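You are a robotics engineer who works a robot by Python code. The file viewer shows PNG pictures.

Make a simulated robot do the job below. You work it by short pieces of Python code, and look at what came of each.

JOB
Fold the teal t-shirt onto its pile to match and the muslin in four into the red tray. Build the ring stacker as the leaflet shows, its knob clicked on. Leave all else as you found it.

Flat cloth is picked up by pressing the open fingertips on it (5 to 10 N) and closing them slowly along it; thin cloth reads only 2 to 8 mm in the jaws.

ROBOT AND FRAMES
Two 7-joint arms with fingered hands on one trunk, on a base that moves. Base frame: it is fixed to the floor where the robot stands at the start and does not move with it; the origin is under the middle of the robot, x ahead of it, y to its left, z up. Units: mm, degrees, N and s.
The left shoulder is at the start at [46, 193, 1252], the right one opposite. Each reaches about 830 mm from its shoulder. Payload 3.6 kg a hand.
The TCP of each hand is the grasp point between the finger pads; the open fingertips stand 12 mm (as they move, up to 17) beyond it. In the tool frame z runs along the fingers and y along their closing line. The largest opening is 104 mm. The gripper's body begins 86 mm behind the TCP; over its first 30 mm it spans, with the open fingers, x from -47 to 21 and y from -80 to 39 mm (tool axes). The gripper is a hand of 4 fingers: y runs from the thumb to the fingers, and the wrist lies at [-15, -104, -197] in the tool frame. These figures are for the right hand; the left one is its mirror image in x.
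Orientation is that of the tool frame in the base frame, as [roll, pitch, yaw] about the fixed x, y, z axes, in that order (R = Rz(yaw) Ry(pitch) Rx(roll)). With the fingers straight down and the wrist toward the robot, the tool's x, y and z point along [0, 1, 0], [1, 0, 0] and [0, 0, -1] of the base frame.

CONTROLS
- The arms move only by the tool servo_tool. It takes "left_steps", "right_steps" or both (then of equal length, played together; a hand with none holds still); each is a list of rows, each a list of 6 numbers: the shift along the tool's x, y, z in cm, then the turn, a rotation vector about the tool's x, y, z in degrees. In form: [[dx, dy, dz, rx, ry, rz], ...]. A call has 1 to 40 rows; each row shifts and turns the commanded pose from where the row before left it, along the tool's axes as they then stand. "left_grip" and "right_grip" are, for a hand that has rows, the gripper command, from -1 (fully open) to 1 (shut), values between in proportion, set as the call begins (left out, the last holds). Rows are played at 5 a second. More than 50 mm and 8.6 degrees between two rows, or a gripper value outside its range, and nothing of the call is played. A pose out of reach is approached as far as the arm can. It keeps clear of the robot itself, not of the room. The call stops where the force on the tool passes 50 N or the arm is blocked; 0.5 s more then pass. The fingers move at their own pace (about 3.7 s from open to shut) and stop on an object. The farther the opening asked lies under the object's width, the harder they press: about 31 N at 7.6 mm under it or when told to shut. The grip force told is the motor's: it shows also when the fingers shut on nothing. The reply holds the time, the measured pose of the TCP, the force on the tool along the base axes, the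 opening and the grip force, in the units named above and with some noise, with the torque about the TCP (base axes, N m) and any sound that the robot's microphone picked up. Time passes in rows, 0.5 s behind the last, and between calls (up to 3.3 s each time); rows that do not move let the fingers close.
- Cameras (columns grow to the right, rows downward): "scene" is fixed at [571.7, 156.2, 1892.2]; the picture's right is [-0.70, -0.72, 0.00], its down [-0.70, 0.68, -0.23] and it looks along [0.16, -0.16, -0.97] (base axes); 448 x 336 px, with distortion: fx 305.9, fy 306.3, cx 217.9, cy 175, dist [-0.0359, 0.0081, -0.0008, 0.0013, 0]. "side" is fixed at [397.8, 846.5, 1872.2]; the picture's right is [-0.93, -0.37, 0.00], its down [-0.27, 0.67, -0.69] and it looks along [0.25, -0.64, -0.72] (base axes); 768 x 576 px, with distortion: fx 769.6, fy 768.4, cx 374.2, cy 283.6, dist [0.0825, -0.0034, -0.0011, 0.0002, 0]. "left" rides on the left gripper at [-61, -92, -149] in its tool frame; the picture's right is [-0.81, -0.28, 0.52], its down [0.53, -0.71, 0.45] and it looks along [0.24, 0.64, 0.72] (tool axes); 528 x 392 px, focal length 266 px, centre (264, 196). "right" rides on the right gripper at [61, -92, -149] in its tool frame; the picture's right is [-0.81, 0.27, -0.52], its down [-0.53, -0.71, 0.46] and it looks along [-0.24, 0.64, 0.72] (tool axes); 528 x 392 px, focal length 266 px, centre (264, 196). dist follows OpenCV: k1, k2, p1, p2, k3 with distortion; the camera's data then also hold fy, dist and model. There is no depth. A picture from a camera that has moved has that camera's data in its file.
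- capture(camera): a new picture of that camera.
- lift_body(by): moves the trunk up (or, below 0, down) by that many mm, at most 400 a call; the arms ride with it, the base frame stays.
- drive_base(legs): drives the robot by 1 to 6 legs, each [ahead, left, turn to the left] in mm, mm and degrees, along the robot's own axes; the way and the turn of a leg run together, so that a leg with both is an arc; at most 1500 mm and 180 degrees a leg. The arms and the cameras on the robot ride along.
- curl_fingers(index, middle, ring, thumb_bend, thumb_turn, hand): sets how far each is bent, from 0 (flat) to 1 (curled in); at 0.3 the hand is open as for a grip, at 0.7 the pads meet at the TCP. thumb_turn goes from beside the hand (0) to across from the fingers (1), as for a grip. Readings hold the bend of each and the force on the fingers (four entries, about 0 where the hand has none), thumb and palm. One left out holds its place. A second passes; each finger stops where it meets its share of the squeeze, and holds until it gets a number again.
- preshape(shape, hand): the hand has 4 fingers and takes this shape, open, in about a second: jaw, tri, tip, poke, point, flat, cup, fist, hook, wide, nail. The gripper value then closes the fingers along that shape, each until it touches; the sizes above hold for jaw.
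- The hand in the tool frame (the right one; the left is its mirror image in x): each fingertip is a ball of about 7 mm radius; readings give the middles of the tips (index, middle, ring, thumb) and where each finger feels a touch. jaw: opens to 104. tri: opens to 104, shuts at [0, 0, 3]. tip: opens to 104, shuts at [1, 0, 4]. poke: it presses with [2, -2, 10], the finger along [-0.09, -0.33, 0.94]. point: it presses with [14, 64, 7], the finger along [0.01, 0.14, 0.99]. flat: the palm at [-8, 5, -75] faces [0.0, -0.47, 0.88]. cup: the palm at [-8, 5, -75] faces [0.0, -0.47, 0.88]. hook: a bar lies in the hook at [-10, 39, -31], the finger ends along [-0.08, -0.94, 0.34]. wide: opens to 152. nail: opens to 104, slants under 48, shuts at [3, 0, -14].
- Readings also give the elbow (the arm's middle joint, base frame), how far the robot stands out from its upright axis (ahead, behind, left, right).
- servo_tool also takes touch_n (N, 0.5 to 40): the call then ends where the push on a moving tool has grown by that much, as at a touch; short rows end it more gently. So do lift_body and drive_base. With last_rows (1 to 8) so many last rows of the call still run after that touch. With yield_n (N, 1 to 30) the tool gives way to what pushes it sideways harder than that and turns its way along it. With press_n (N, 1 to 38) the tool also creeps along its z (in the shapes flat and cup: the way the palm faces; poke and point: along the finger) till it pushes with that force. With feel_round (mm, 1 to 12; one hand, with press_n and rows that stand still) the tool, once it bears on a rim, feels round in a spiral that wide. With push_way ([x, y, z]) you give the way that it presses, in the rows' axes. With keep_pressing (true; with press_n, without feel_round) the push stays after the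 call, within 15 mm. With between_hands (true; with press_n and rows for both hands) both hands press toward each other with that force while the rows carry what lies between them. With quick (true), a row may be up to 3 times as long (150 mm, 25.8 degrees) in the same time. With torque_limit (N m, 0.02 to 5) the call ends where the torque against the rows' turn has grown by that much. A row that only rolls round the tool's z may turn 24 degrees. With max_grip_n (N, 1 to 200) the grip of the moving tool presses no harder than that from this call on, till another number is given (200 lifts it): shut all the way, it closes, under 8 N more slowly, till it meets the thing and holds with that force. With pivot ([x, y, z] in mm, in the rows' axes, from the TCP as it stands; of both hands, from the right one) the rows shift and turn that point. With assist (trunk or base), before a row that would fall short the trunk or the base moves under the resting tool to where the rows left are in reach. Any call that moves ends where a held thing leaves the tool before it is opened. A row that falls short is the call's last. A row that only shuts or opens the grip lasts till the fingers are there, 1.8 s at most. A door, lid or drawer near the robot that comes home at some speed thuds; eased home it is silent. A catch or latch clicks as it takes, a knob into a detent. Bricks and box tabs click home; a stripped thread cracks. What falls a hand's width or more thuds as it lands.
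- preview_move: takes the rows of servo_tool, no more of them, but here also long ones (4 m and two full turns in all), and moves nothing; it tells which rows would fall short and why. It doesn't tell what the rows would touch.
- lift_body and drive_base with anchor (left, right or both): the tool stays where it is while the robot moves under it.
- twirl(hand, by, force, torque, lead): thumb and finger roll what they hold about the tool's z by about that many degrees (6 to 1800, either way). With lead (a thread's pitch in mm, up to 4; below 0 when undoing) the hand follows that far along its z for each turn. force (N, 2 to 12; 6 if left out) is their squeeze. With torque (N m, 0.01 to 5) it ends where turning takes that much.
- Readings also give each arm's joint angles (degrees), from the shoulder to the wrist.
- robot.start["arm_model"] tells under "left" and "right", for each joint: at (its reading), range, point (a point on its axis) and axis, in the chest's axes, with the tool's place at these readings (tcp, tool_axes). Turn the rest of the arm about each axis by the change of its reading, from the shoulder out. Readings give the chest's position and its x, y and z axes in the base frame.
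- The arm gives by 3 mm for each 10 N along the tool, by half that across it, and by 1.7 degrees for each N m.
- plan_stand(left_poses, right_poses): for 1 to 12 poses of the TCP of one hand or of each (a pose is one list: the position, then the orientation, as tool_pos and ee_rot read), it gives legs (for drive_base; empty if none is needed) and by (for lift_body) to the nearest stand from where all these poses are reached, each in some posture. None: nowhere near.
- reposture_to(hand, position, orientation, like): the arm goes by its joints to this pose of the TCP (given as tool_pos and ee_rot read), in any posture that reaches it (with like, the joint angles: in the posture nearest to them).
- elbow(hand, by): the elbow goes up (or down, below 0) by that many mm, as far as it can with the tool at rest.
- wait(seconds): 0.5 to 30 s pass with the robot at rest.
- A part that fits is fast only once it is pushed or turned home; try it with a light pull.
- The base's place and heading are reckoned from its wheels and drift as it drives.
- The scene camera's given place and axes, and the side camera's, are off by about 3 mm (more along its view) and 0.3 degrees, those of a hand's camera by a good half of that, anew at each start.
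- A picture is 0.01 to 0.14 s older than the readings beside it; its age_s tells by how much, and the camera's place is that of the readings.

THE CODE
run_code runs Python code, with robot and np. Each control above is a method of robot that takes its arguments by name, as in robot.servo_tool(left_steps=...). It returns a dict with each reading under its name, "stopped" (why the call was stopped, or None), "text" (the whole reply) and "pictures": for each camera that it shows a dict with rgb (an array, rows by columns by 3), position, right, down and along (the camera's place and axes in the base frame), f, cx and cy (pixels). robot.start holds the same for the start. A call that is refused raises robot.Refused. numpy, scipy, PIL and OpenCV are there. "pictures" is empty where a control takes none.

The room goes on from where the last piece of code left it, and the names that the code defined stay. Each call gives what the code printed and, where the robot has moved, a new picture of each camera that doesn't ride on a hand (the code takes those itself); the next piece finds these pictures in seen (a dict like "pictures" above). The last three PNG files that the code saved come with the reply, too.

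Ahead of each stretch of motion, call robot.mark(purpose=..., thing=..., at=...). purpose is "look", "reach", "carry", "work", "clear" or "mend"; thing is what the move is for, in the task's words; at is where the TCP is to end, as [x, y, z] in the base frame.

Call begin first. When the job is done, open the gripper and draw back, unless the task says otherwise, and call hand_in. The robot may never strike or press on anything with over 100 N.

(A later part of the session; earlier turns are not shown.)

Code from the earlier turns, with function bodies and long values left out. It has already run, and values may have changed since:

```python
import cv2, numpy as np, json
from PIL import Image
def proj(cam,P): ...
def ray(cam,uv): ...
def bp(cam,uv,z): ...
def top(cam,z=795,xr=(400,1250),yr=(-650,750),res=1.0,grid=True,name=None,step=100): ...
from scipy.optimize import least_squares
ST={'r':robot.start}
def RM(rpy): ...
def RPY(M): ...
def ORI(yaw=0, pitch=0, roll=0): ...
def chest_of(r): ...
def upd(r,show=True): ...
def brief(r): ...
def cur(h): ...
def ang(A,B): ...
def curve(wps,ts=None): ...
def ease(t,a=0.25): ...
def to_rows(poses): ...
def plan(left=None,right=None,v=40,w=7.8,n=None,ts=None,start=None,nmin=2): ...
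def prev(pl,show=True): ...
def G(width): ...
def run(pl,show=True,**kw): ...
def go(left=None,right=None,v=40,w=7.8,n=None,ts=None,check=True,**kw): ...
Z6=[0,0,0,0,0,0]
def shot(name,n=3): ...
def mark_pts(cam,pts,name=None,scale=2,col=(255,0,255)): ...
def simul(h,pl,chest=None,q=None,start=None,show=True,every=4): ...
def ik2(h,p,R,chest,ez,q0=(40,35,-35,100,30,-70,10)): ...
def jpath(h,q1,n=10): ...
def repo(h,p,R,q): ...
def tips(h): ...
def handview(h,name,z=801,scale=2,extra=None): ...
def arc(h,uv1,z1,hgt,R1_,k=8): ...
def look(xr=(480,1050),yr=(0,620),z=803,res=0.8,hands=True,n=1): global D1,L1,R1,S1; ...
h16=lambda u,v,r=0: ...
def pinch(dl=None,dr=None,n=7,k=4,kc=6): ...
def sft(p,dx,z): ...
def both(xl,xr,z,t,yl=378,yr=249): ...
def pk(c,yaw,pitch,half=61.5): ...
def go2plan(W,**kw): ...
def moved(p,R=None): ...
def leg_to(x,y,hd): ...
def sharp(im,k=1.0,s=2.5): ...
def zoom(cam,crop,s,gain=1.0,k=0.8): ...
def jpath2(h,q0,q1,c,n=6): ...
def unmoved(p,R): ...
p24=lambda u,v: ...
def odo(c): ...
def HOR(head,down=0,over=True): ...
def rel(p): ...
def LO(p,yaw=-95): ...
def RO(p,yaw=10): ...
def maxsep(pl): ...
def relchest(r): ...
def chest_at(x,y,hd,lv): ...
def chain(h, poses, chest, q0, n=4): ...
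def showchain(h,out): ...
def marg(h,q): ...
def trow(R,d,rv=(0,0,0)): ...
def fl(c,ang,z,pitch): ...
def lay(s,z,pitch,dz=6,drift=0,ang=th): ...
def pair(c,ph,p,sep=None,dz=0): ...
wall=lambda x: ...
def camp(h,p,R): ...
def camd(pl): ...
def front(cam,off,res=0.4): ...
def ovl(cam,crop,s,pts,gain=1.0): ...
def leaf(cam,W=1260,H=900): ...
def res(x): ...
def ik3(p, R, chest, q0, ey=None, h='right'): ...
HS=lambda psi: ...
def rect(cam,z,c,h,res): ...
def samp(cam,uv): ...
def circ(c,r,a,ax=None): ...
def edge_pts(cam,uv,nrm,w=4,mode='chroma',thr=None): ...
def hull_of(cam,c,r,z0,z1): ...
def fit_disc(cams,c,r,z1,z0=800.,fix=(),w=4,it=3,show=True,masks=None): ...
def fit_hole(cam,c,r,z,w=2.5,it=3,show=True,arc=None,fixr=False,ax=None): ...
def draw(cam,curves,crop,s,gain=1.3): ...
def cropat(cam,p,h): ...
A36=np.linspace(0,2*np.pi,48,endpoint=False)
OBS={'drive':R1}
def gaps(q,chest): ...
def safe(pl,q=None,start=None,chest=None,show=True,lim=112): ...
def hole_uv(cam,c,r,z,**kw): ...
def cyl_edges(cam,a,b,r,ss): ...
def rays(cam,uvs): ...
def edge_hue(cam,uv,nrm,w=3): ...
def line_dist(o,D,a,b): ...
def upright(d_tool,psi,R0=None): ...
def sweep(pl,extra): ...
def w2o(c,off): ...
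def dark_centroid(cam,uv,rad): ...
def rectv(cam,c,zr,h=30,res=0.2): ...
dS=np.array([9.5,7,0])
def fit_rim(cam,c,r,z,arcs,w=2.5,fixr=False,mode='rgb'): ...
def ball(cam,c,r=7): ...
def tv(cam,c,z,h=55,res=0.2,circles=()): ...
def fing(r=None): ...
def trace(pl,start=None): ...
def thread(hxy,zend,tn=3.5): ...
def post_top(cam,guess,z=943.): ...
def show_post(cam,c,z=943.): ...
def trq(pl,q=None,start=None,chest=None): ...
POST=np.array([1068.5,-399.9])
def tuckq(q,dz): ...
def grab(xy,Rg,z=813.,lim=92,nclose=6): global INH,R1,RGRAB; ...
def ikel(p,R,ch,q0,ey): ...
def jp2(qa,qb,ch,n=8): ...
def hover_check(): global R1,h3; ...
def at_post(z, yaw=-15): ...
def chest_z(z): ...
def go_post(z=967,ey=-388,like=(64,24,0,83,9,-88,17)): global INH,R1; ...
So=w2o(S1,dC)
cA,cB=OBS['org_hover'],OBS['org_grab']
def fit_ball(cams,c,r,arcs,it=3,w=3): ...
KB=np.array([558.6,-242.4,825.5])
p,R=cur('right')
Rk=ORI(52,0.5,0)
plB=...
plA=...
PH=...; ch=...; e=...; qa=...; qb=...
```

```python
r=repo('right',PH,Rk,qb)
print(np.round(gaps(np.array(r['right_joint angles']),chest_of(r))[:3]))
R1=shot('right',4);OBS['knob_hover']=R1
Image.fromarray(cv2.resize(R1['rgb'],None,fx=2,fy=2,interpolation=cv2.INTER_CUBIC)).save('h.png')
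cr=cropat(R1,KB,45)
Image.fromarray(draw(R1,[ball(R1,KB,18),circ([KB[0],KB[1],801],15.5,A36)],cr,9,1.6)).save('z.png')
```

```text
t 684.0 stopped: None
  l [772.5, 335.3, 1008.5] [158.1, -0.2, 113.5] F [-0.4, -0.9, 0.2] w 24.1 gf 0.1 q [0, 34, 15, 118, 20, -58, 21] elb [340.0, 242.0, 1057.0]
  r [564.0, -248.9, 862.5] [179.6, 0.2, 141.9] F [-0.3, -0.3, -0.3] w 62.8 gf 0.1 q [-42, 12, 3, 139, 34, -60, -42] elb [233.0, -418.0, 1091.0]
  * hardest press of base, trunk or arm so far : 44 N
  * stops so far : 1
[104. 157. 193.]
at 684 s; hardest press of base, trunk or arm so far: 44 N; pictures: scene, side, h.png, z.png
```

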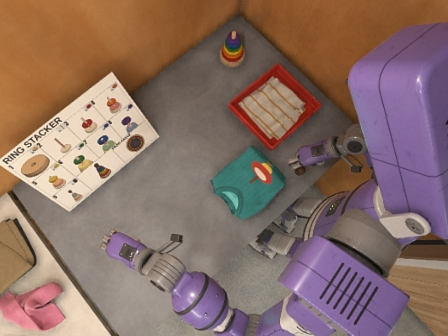

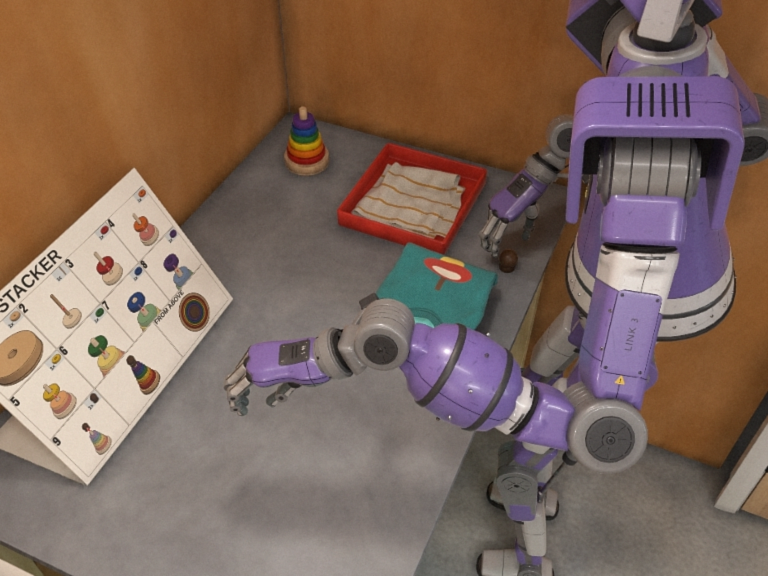

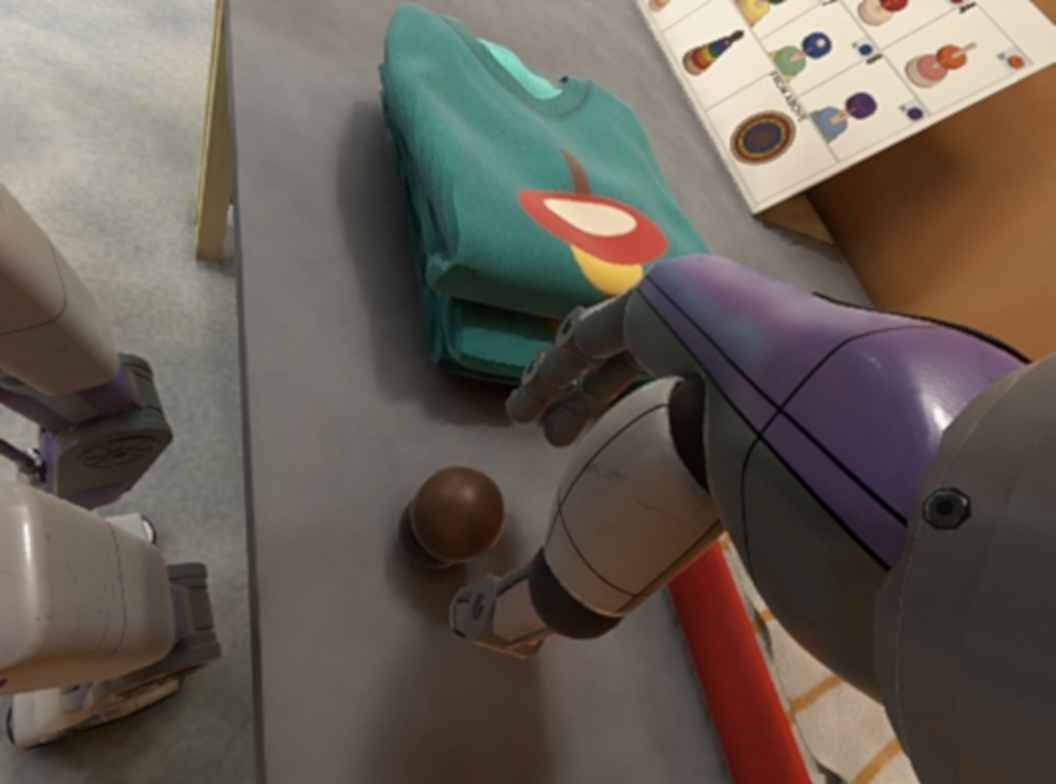

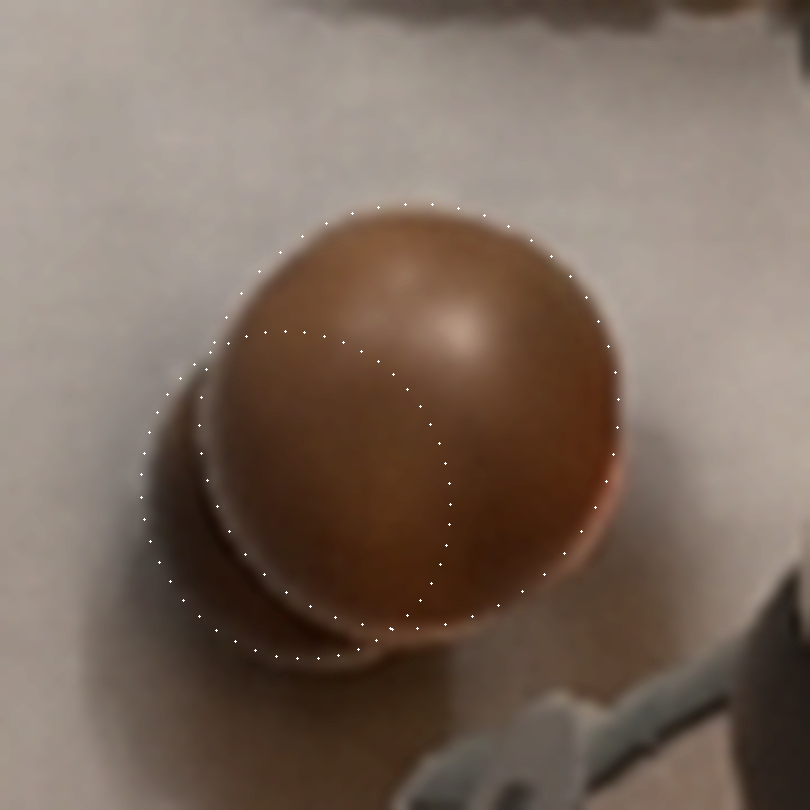

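```python
kb=fit_ball([cA,cB,R1],KB,18,[(-20,200),(-20,200),(-10,150)])
KB=kb[:3].copy()
pg=KB-Rk@np.array([-0.4,-2.0,3.6]);print(pg.round(1))
pl=plan(right=[(np.r_[pg[:2],848],Rk),(pg,Rk)],v=12)
if safe(pl,lim=98) and prev(pl):
    r=run(pl,right_grip=G(54));fing()
    R1=shot('right',4);OBS['knob_pre']=R1
    Image.fromarray(cv2.resize(R1['rgb'],None,fx=2,fy=2,interpolation=cv2.INTER_CUBIC)).save('h.png')
    p,R=cur('right');print('ball in tool',(R.T@(KB-p)).round(2))
    Image.fromarray(draw(R1,[ball(R1,KB,kb[3])]+[ball(R1,t,7) for t in tips('right')[[0,1,3]]],cropat(R1,KB,65),7,1.7)).save('z.png')
```

```text
ball [ 559.56 -242.35  824.37   18.05] 0.16
[ 560.5 -240.6  828. ]
safe True gaps elbow/bulb/wrist [106. 160. 195.] lowest [1086. 1049. 1024.] margin 5.0 err 0.0 end q [-41.  11.  -0. 132.  33. -54. -45.] elbow [ 235. -410. 1086.]
rows 5 every row is in reach
t 685.5 stopped: None
  l [772.5, 335.7, 1009.8] [157.9, -0.2, 113.5] F [-0.4, -1.2, 0.1] w 24.1 gf 0.1 q [0, 35, 16, 119, 20, -58, 21] elb [340.0, 244.0, 1055.0]
  r [560.5, -240.5, 828.1] [179.3, -0.2, 141.9] F [-0.8, -0.2, -0.3] w 53.8 gf 0.2 q [-41, 14, -2, 133, 32, -52, -42] elb [241.0, -427.0, 1089.0]
  * right joints allow a turn about the tool's z of : [0.0, -250.0]
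  * hardest press of base, trunk or arm so far : 44 N
  * stops so far : 1
tips [[8.2, 33.8, 4.0], [-8.8, 34.1, 4.5], [-25.0, -7.0, -54.4], [0.2, -35.1, 3.5]] w 53.8 ff [0.0, 0.0, 0.0, 0.0, 0.0, 0.0] touch [[7.0, 19.4, 3.7], [-8.6, 20.1, 4.1], None, [-1.1, -24.0, 2.1]]
ball in tool [-0.41 -2.08  3.7 ]
at 685 s; hardest press of base, trunk or arm so far: 44 N; pictures: scene, side, h.png, z.png
```

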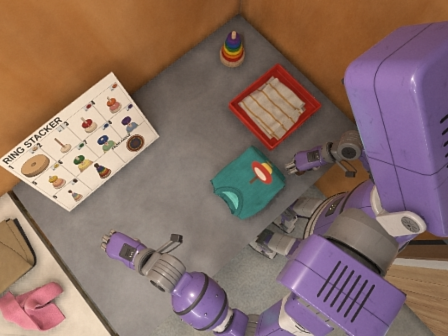

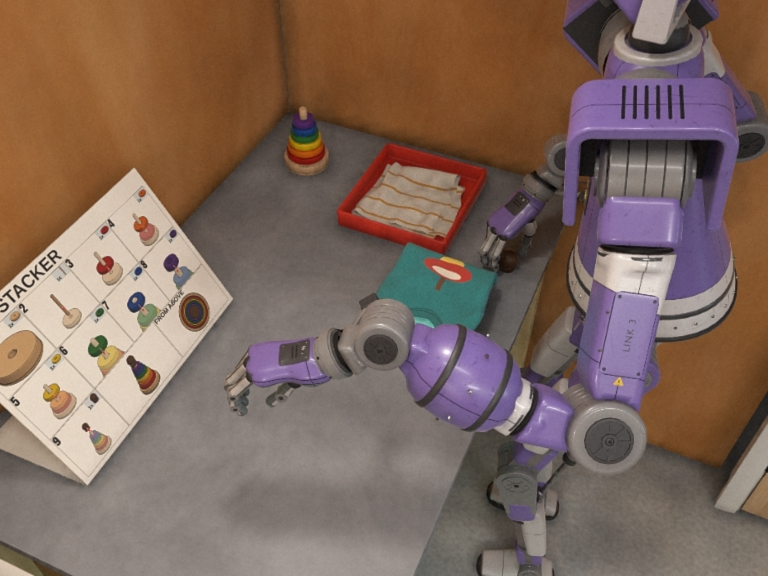

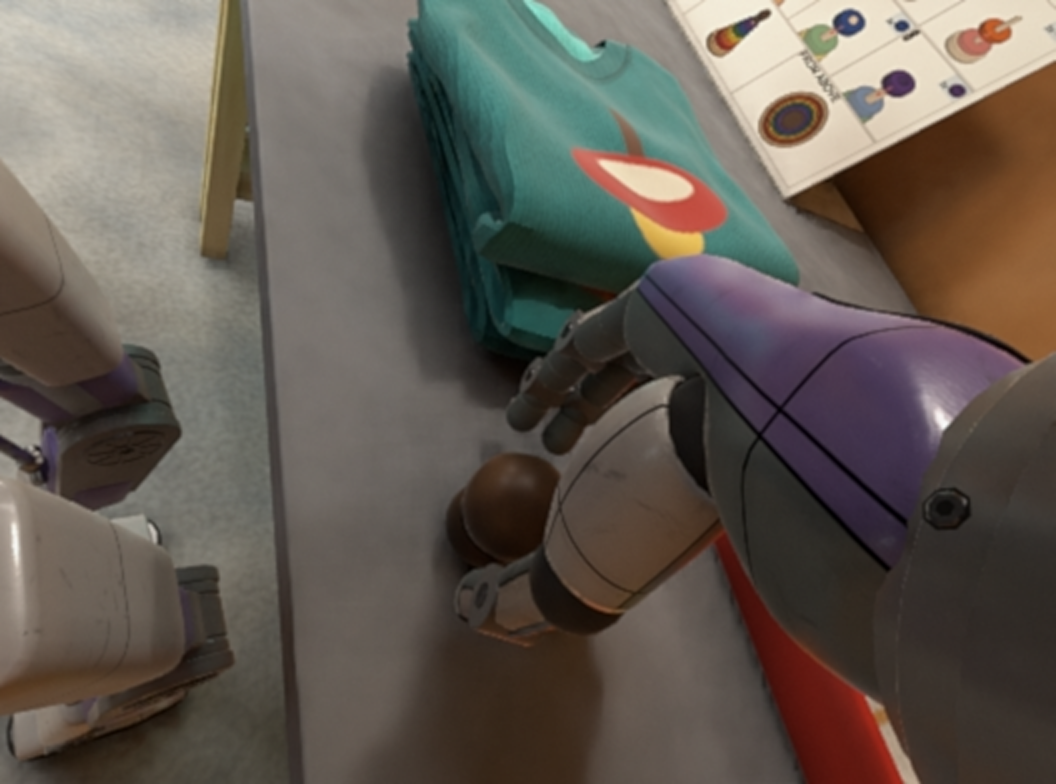

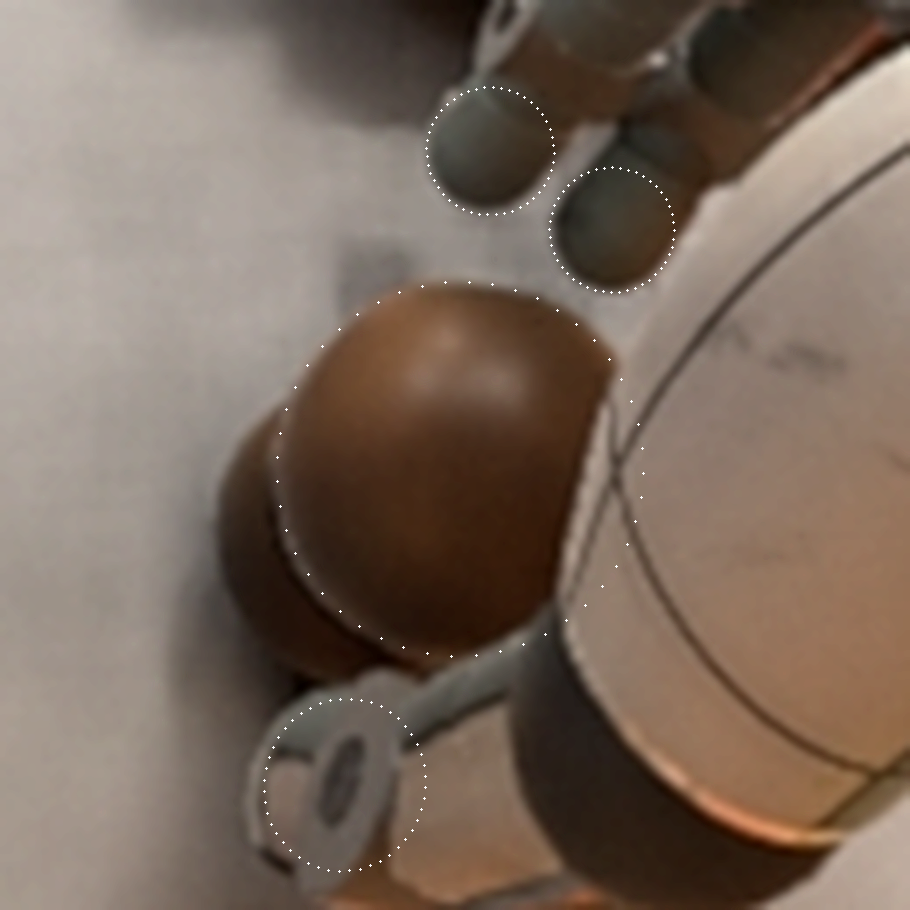

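```python
r=robot.servo_tool(right_steps=[Z6]*5,right_grip=1.0,max_grip_n=12);upd(r);fing()
R1=shot('right',4);OBS['knob_grab']=R1
p,R=cur('right');RGRAB=R.copy();print(r['chest position'],np.round(gaps(np.array(r['right_joint angles']),chest_of(r))[:3]))
Image.fromarray(draw(R1,[ball(R1,KB,kb[3]),circ([KB[0],KB[1],801],15.5,A36)]+[ball(R1,t,7) for t in tips('right')[[0,1,3]]],cropat(R1,KB,65),7,1.7)).save('z.png')
```

```text
t 687.9 stopped: None
  l [772.5, 335.3, 1008.7] [158.1, -0.2, 113.5] F [-0.4, -1.0, 0.3] w 24.1 gf 0.0 q [0, 35, 16, 119, 20, -58, 21] elb [340.0, 243.0, 1055.0]
  r [560.3, -240.6, 827.6] [179.4, -0.2, 141.9] F [-0.7, -0.4, -0.1] w 27.2 gf 11.7 q [-41, 14, -2, 133, 32, -52, -42] elb [240.0, -426.0, 1089.0]
  * left_mean force : [-0.34, -1.06, 0.15]
  * right_mean force : [-0.72, -0.32, -0.26]
  * right_touch : [[7.2, 15.4, 4.2], [-5.8, 16.4, 3.1], None, [0.5, -17.4, 2.9]]
  * right joints allow a turn about the tool's z of : [0.0, -250.0]
  * hardest press of base, trunk or arm so far : 44 N
  * stops so far : 1
tips [[8.5, 20.4, 3.2], [-8.7, 19.2, 3.9], [-25.2, -6.5, -64.2], [0.0, -23.7, 2.3]] w 27.2 ff [7.4, 5.6, 0.0, 0.1, 12.2, 0.0] touch [[7.2, 15.4, 4.2], [-5.8, 16.4, 3.1], None, [0.5, -17.4, 2.9]]
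[386.0, -130.7, 1311.5] [ 96. 158. 200.]
at 688 s; hardest press of base, trunk or arm so far: 44 N; pictures: scene, side, z.png
```

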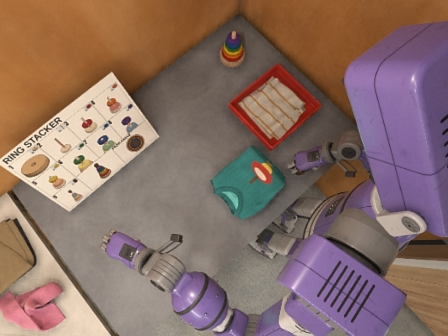

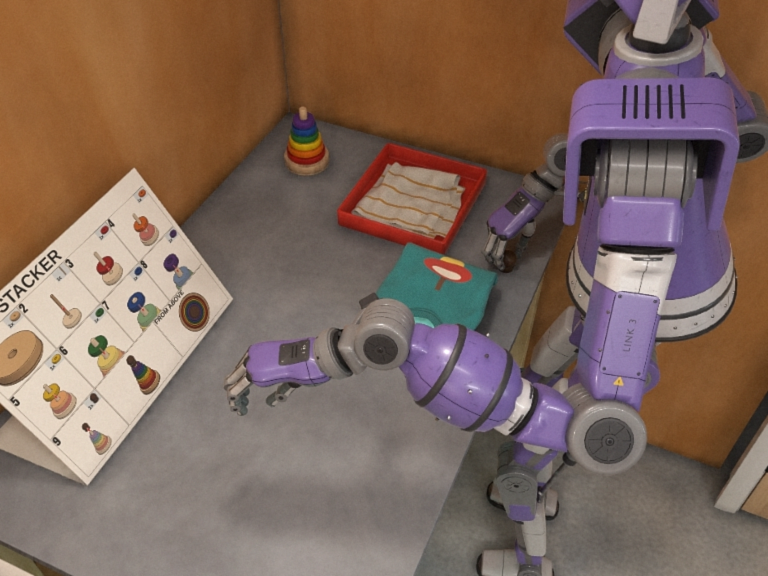

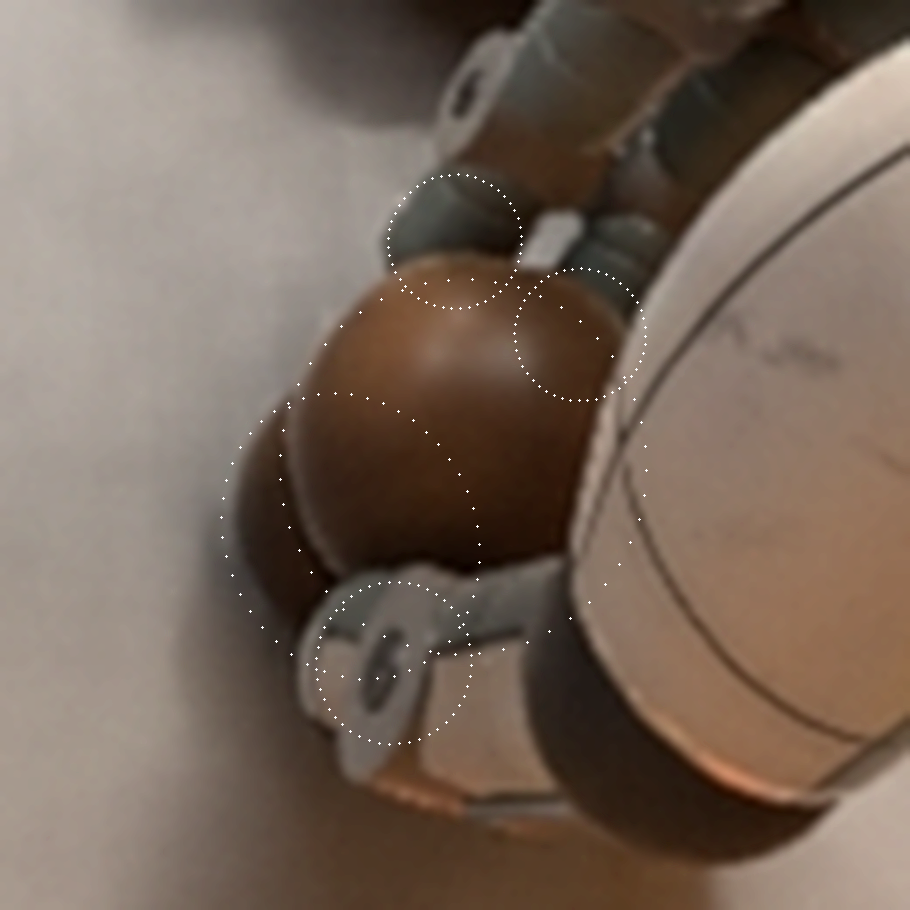

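```python
def knob_fit(cam,p,R,b0,arcb=(60,215),arcc=(130,215),rc=15.5,hc=23.4,zb=3.3,show=True):
    # ball centre (tool z fixed) and collar foot centre, both in the tool frame
    x=np.array(b0[:2],float);a=np.linspace(0,2*np.pi,120,endpoint=False);rb=kb[3]
    for k in range(3):
        c=p+R@np.r_[x,zb];v=c-cam['position'];L=np.linalg.norm(v)
        C=circ(c-v/L*rb**2/L,rb*np.sqrt(1-rb**2/L**2),a,v);uv=proj(cam,C);n=uv-proj(cam,c[None])[0];n/=np.linalg.norm(n,axis=1)[:,None]
        an=np.degrees(np.arctan2(-n[:,1],n[:,0]));ok=((an-arcb[0])%360)<(arcb[1]-arcb[0])
        e,g=edge_pts(cam,uv[ok],n[ok],3 if k==0 else 1.5,'rgb');d=np.array([ray(cam,q)[0] for q in e])
        s=least_squares(lambda y:np.linalg.norm(np.cross(p+R@np.r_[y,zb]-cam['position'],d),axis=1)-rb,x,loss='cauchy',f_scale=0.3);x=s.x
    b=np.r_[x,zb];y=x.copy();up=R.T@np.array([0,0,1.]);f0=b-up*hc
    P0=p+R@f0
    y=P0[:2].copy()
    for k in range(3):
        C=circ(np.r_[y,P0[2]],rc,a);uv=proj(cam,C);n=proj(cam,circ(np.r_[y,P0[2]],rc+0.5,a))-uv;n/=np.linalg.norm(n,axis=1)[:,None]
        an=np.degrees(np.arctan2(-n[:,1],n[:,0]));ok=((an-arcc[0])%360)<(arcc[1]-arcc[0])
        e,g=edge_pts(cam,uv[ok],n[ok],2.5 if k==0 else 1.5,'rgb');Q=np.array([bp(cam,q,P0[2])[:2] for q in e])
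        s2=least_squares(lambda t:np.linalg.norm(Q-t,axis=1)-rc,y,loss='cauchy',f_scale=0.3);y=s2.x
    f=R.T@(np.r_[y,P0[2]]-p)
    if show: print('ball',b.round(2),'foot',f.round(2),'foot-vertical',(f-f0).round(2),'res',np.median(abs(s.fun)).round(2),np.median(abs(s2.fun)).round(2))
    return b,f
def camTCP(cam):
    return None
pre=OBS['knob_pre'];p,R=cur('right')
ppre=np.array([560.5,-240.5,828.1]);Rpre=RM([179.3,-0.2,141.9])
b0,f0=knob_fit(pre,ppre,Rpre,(-0.4,-2),zb=3.7)
b1,f1=knob_fit(R1,p,R,(0,0.3))
Image.fromarray(np.hstack([draw(c,[ball(c,pp+RR@b,kb[3]),circ(pp+RR@f,15.5,A36)],cropat(c,KB,45),9,1.9) for c,pp,RR,b,f in ((pre,ppre,Rpre,b0,f0),(R1,p,R,b1,f1))])).save('z.png')
INH=f1.copy();pe,Rp=at_post(943+27+9)
pl=plan(right=[(p+[1,-1,18],R),(np.array([590,-250,868.]),ORI(48,0.5,0)),(np.array([660,-268,897.]),ORI(36,0.5,0)),(np.array([800,-305,945.]),ORI(15,0.5,0)),(np.array([1000,-378,990.]),ORI(-9,0.5,0)),(pe,Rp)],v=44)
trq(pl);prev(pl)
```

```text
ball [-0.37 -2.65  3.7 ] foot [-0.49 -3.1  27.1 ] foot-vertical [-0.04 -0.17 -0.  ] res 0.26 0.06
ball [-0.19  1.06  3.3 ] foot [-1.68 -0.38 26.68] foot-vertical [-1.41 -1.19 -0.02] res 0.34 0.1
[ 560. -241.  833.] e 0.0 q [-41.  14.  -1. 134.  32. -53. -41.] el [ 240. -427. 1090.] g [ 95. 158. 200.]
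[ 561. -242.  846.] e 0.0 q [-42.  15.  -1. 137.  32. -55. -40.] el [ 238. -428. 1091.] g [ 94. 157. 199.]
[ 578. -247.  862.] e 0.0 q [-40.  14.   1. 139.  32. -59. -37.] el [ 245. -424. 1083.] g [ 98. 157. 197.]
[ 607. -255.  877.] e 0.0 q [-35.  13.   4. 140.  31. -64. -31.] el [ 264. -417. 1066.] g [106. 159. 195.]
[ 645. -264.  892.] e 0.0 q [-28.  11.   6. 140.  28. -70. -25.] el [ 293. -405. 1044.] g [119. 164. 194.]
[ 684. -274.  906.] e 0.0 q [-20.  10.   8. 139.  26. -76. -20.] el [ 329. -395. 1024.] g [131. 169. 194.]
[ 724. -284.  921.] e 0.0 q [-11.  10.   9. 136.  23. -81. -15.] el [ 369. -386. 1010.] g [142. 173. 194.]
[ 763. -294.  934.] e 0.0 q [ -3.   9.   9. 133.  20. -85. -10.] el [ 411. -378. 1002.] g [151. 177. 195.]
[ 802. -306.  946.] e 0.0 q [  4.   9.  10. 128.  17. -88.  -7.] el [ 452. -371. 1000.] g [160. 181. 195.]
[ 841. -319.  957.] e 0.0 q [ 12.  10.  10. 122.  14. -89.  -4.] el [ 492. -368. 1004.] g [165. 181. 191.]
[ 880. -333.  969.] e 0.0 q [ 19.  11.  10. 115.  12. -90.  -2.] el [ 529. -366. 1014.] g [168. 179. 187.]
[ 919. -349.  979.] e 0.0 q [ 26.  11.  10. 107.   9. -89.   0.] el [ 565. -365. 1027.] g [171. 177. 182.]
[ 959. -364.  987.] e 0.0 q [ 33.  12.  10.  98.   6. -87.   3.] el [ 598. -364. 1044.] g [174. 176. 177.]
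[ 997. -377.  990.] e 0.0 q [ 40.  13.   9.  87.   3. -83.   5.] el [ 628. -361. 1065.] g [177. 175. 174.]
[1028. -387.  988.] e 0.0 q [ 45.  13.   9.  77.   1. -79.   7.] el [ 650. -360. 1084.] g [179. 174. 171.]
[1051. -393.  983.] e 0.0 q [ 50.  13.   9.  69.  -1. -74.   9.] el [ 666. -359. 1101.] g [181. 174. 168.]
[1064. -397.  980.] e 0.0 q [ 52.  14.   8.  63.  -2. -71.  10.] el [ 676. -358. 1112.] g [182. 173. 167.]
[1069. -398.  979.] e 0.0 q [ 54.  14.   8.  61.  -2. -70.  10.] el [ 680. -358. 1117.] g [183. 173. 167.]
rows 18 every row is in reach
at 688 s; hardest press of base, trunk or arm so far: 44 N; pictures: scene, side, z.png
```

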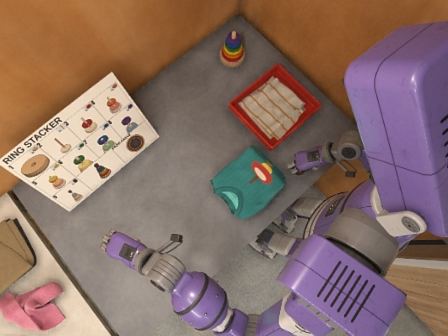

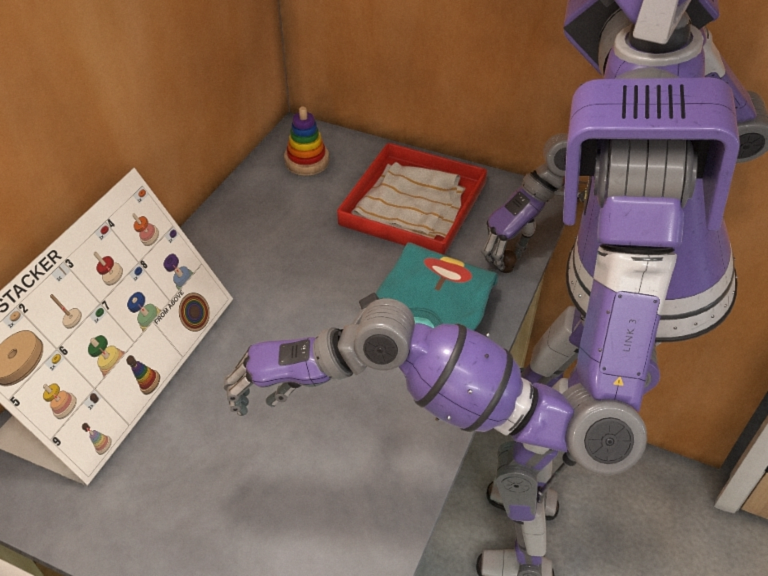

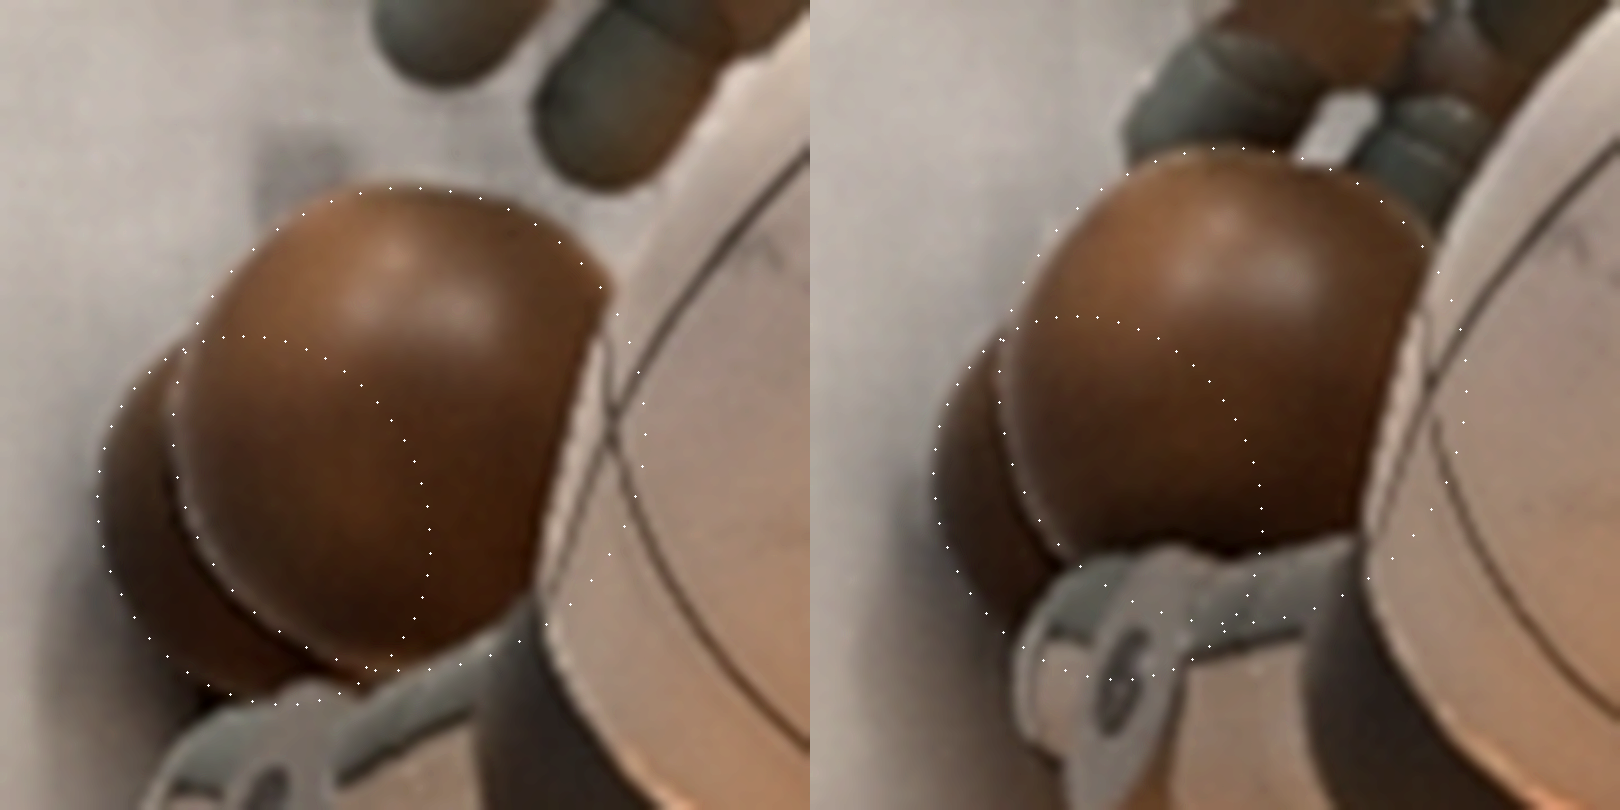

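```python
robot.mark(purpose='carry',thing='knob',at=[1069.,-399.,955.])
if safe(pl,lim=92):
    r=run(pl);fing()
    R1=shot('right',6);OBS['knob_post']=R1;p,R=cur('right')
    Image.fromarray(cv2.resize(R1['rgb'],None,fx=2,fy=2,interpolation=cv2.INTER_CUBIC)).save('h.png')
    b2,f2=knob_fit(R1,p,R,b1)
    Image.fromarray(np.hstack([draw(R1,[ball(R1,p+R@b2,kb[3]),circ(p+R@f2,15.5,A36)],cropat(R1,p+R@f2,50),9,1.6),zoom(R1,cropat(R1,p+R@f2,50),9,1.8,0.5)])).save('z.png')
    a,e=rectv(R1,POST,(860,1010),h=45,res=0.2);Do=w2o(shot('side',12),dS);a2,e=rectv(Do,POST,(860,1010),h=55,res=0.2)
    Image.fromarray(np.hstack([a,a2])).save('v.png')
    print('foot world',(p+R@f2).round(2),'ball',(p+R@b2).round(2))
```

```text
safe True gaps elbow/bulb/wrist [ 94. 157. 167.] lowest [1000. 1053. 1029.] margin 4.0 err 0.0 end q [ 54.  14.   8.  61.  -2. -70.  10.] elbow [ 680. -358. 1117.]
t 692.0 stopped: None
  l [772.4, 335.3, 1008.7] [158.1, -0.2, 113.5] F [-0.4, -1.2, 0.5] w 24.1 gf 0.1 q [0, 34, 15, 118, 20, -58, 21] elb [339.9, 242.0, 1056.0]
  r [1069.2, -396.5, 979.3] [179.2, -0.2, 75.1] F [-0.7, -0.2, -0.8] w 26.5 gf 12.3 q [53, 15, 6, 60, -1, -70, 12] elb [678.0, -363.0, 1120.0]
  * right_touch : [[7.4, 15.7, 4.4], [-6.2, 16.9, 3.4], None, [1.0, -18.3, 2.5]]
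  * right joints allow a turn about the tool's z of : [50.0, -50.0]
  * hardest press of base, trunk or arm so far : 44 N
  * stops so far : 1
tips [[8.5, 20.4, 3.2], [-9.2, 19.1, 3.8], [-24.9, -3.9, -65.8], [1.0, -22.9, 3.2]] w 26.5 ff [7.0, 5.5, 0.0, 0.1, 11.6, 0.0] touch [[7.4, 15.7, 4.4], [-6.2, 16.9, 3.4], None, [1.0, -18.3, 2.5]]
ball [-0.09  0.28  3.3 ] foot [-0.55 -0.39 26.69] foot-vertical [-0.38 -0.34 -0.01] res 0.15 0.22
foot world [1069.07 -396.94  952.6 ] ball [1069.5  -396.66  976.  ]
at 692 s; hardest press of base, trunk or arm so far: 44 N; pictures: scene, side, h.png, z.png, v.png
```

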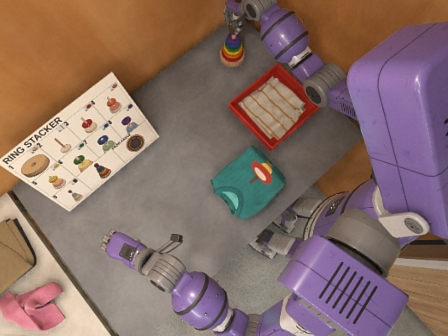

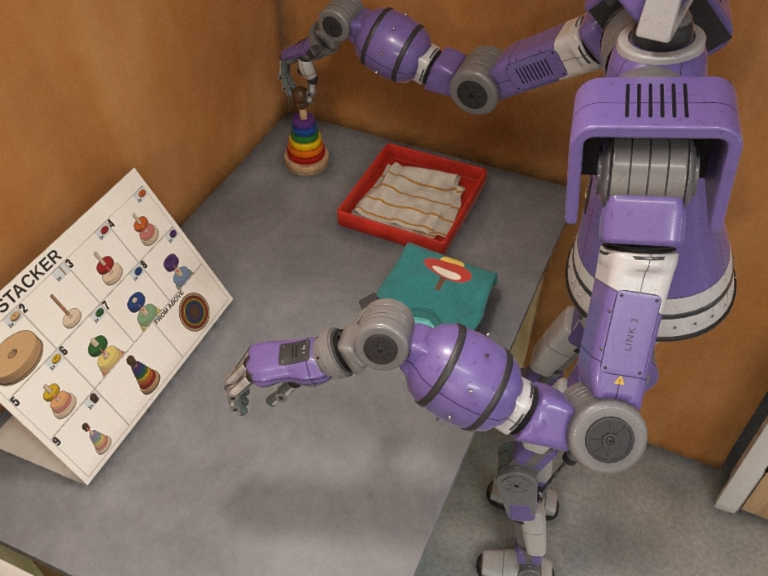

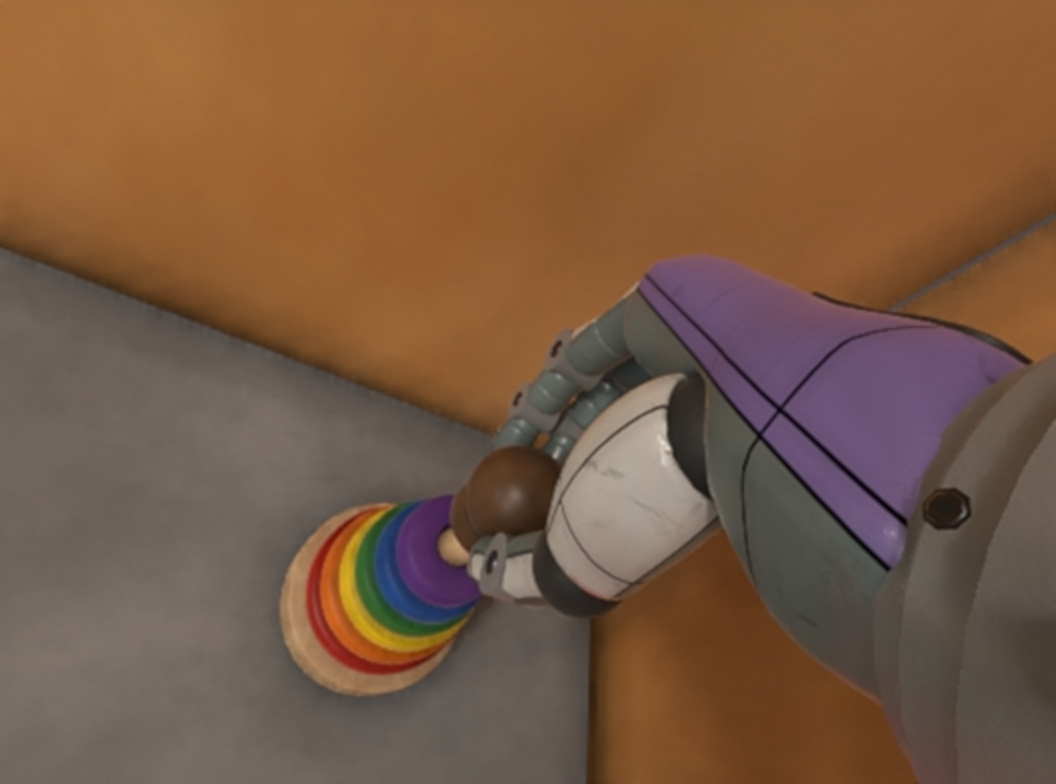

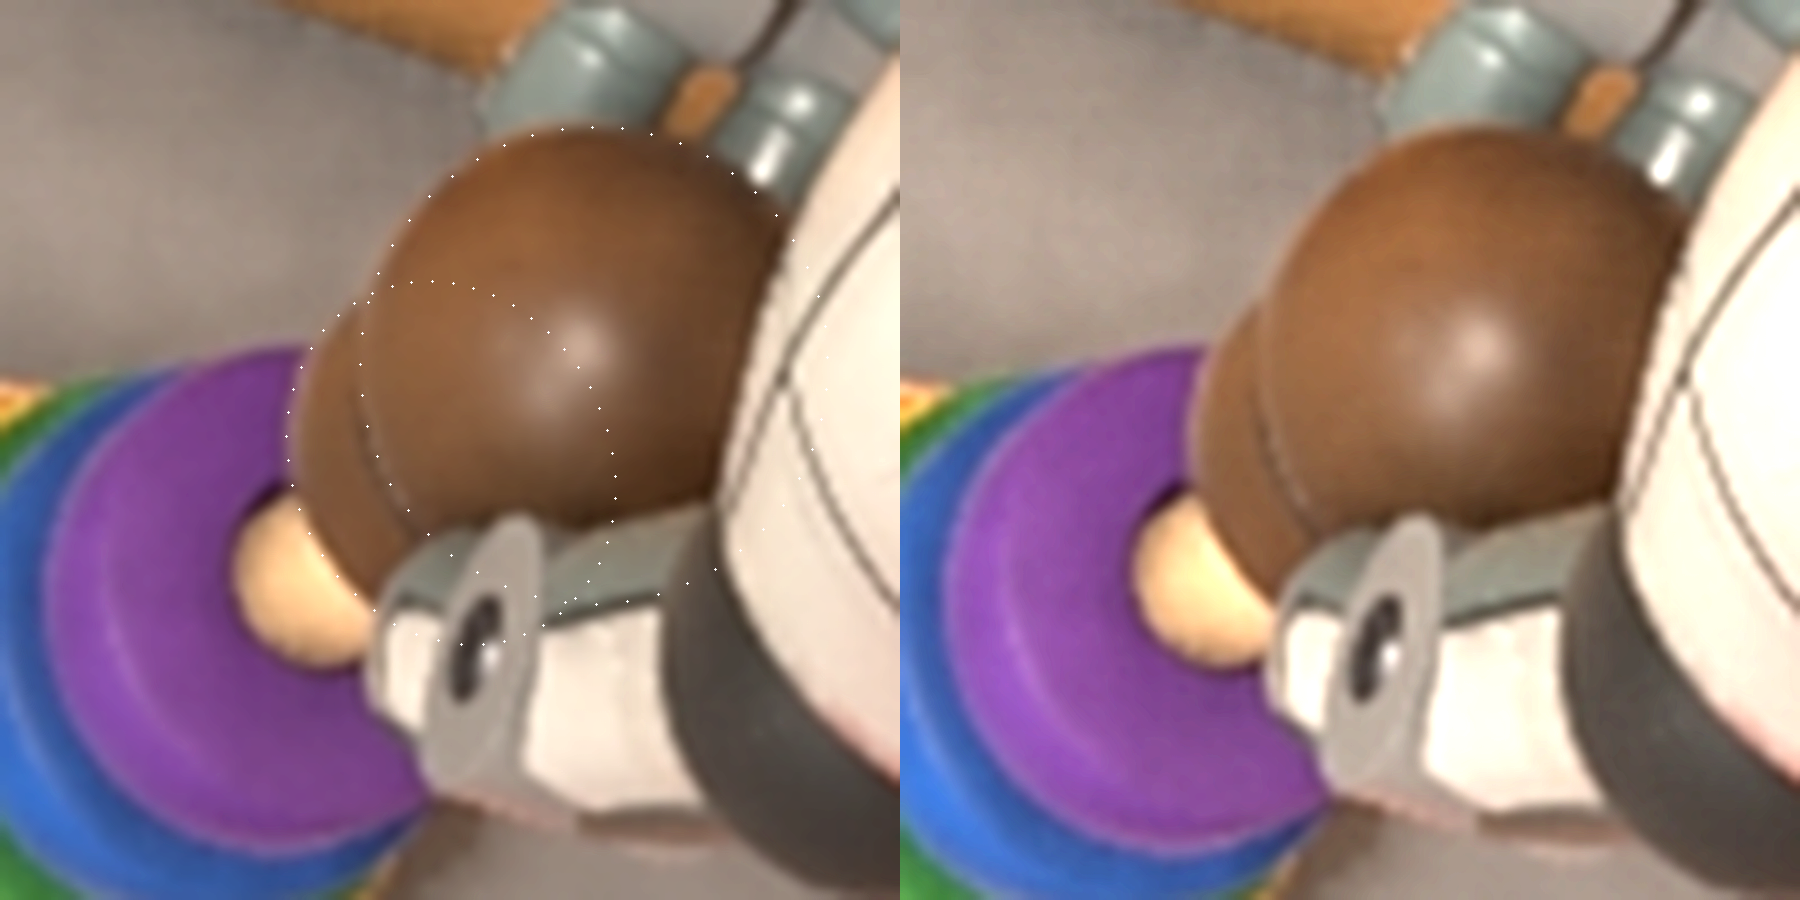

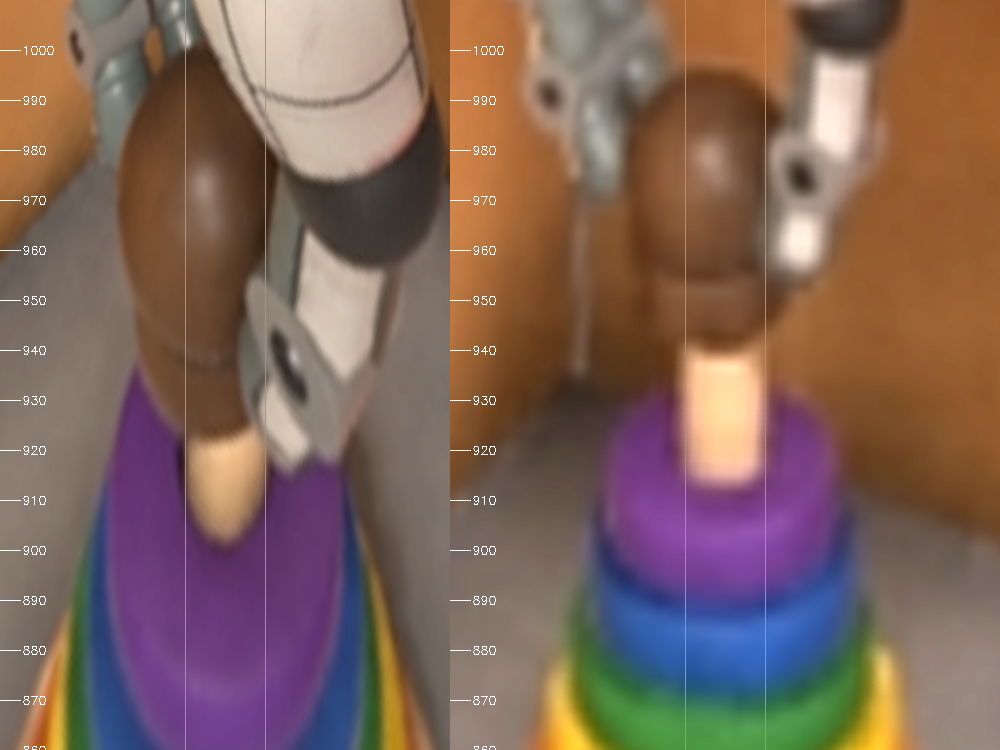

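```python
POST=np.array([1068.7,-400.1]);p,R=cur('right');d=POST-(p+R@f2)[:2]
rows=[trow(R,[d[0]*0.7,d[1]*0.7,-2]),trow(R,[d[0]*0.3,d[1]*0.3,-2.5]),trow(R,[0,0,-2.5])]+[trow(R,[0,0,-2])]*13
robot.mark(purpose='work',thing='knob',at=[1068.8,-399.7,952.])
pl={'right_steps':rows}
def knob_view(n=4):
    global R1
    R1=shot('right',n);p,R=cur('right')
    a,e=rectv(R1,POST,(860,1010),h=45,res=0.2);Do=w2o(shot('side',10),dS);a2,e=rectv(Do,POST,(860,1010),h=55,res=0.2)
    Image.fromarray(np.hstack([a,a2])).save('v.png')
    Image.fromarray(zoom(R1,(185,205,305,325),7,1.7,0.5)).save('z.png')
def rtext(r): print('\n'.join(l for l in r['text'].split('\n') if not l.startswith(('left','chest','stands','robot x','trunk'))))
if safe(pl):
    r=run(pl,show=False,touch_n=4);rtext(r);p,R=cur('right');print('foot',(p+R@f2).round(2));knob_view()
```

```text
safe True gaps elbow/bulb/wrist [177. 170. 166.] lowest [1115. 1131. 1142.] margin 30.0 err 0.0 end q [ 52.  15.   6.  55.  -1. -64.  12.] elbow [ 674. -363. 1115.]
time: 695.2
right_tool_pos: [1069.6, -399.2, 956.8]
right_ee_rot: [179.1, -0.2, 75.1]
right_wrist_force: [-0.7, 0.1, 1.2]
right_torque: [0.03, -0.1, -0.02]
right_gripper_width: 26.5
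right_finger_force: 12.5
right_shape: tri
right_bend: [0.6, 0.61, 1.0, 0.59, 1.0]
right_finger forces: [7.3, 5.7, 0.1, 0.1, 11.9, 0.0]
right_fingertips: [[8.5, 20.4, 3.2], [-9.2, 19.1, 3.8], [-24.9, -3.9, -65.8], [-0.8, -22.9, 2.6]]
right_touch: [[6.9, 15.9, 4.1], [-5.7, 15.7, 2.6], -, [0.9, -17.1, 3.6]]
right_joint angles: [52.3, 14.7, 5.8, 56.7, -0.6, -65.6, 11.5]
right_elbow: [676.0, -363.0, 1117.0]
right joints allow a turn about the tool's z of: [50.0, -50.0]
hardest press of base, trunk or arm so far: 44 N
stops so far: 1
stopped in row 14 (right hand): the force on the tool changed by as much as was asked; the commanded pose now lies on the row's line, as far along as the tool got
foot [1069.51 -399.65  930.1 ]
at 695 s; hardest press of base, trunk or arm so far: 44 N; pictures: scene, side, v.png, z.png
```

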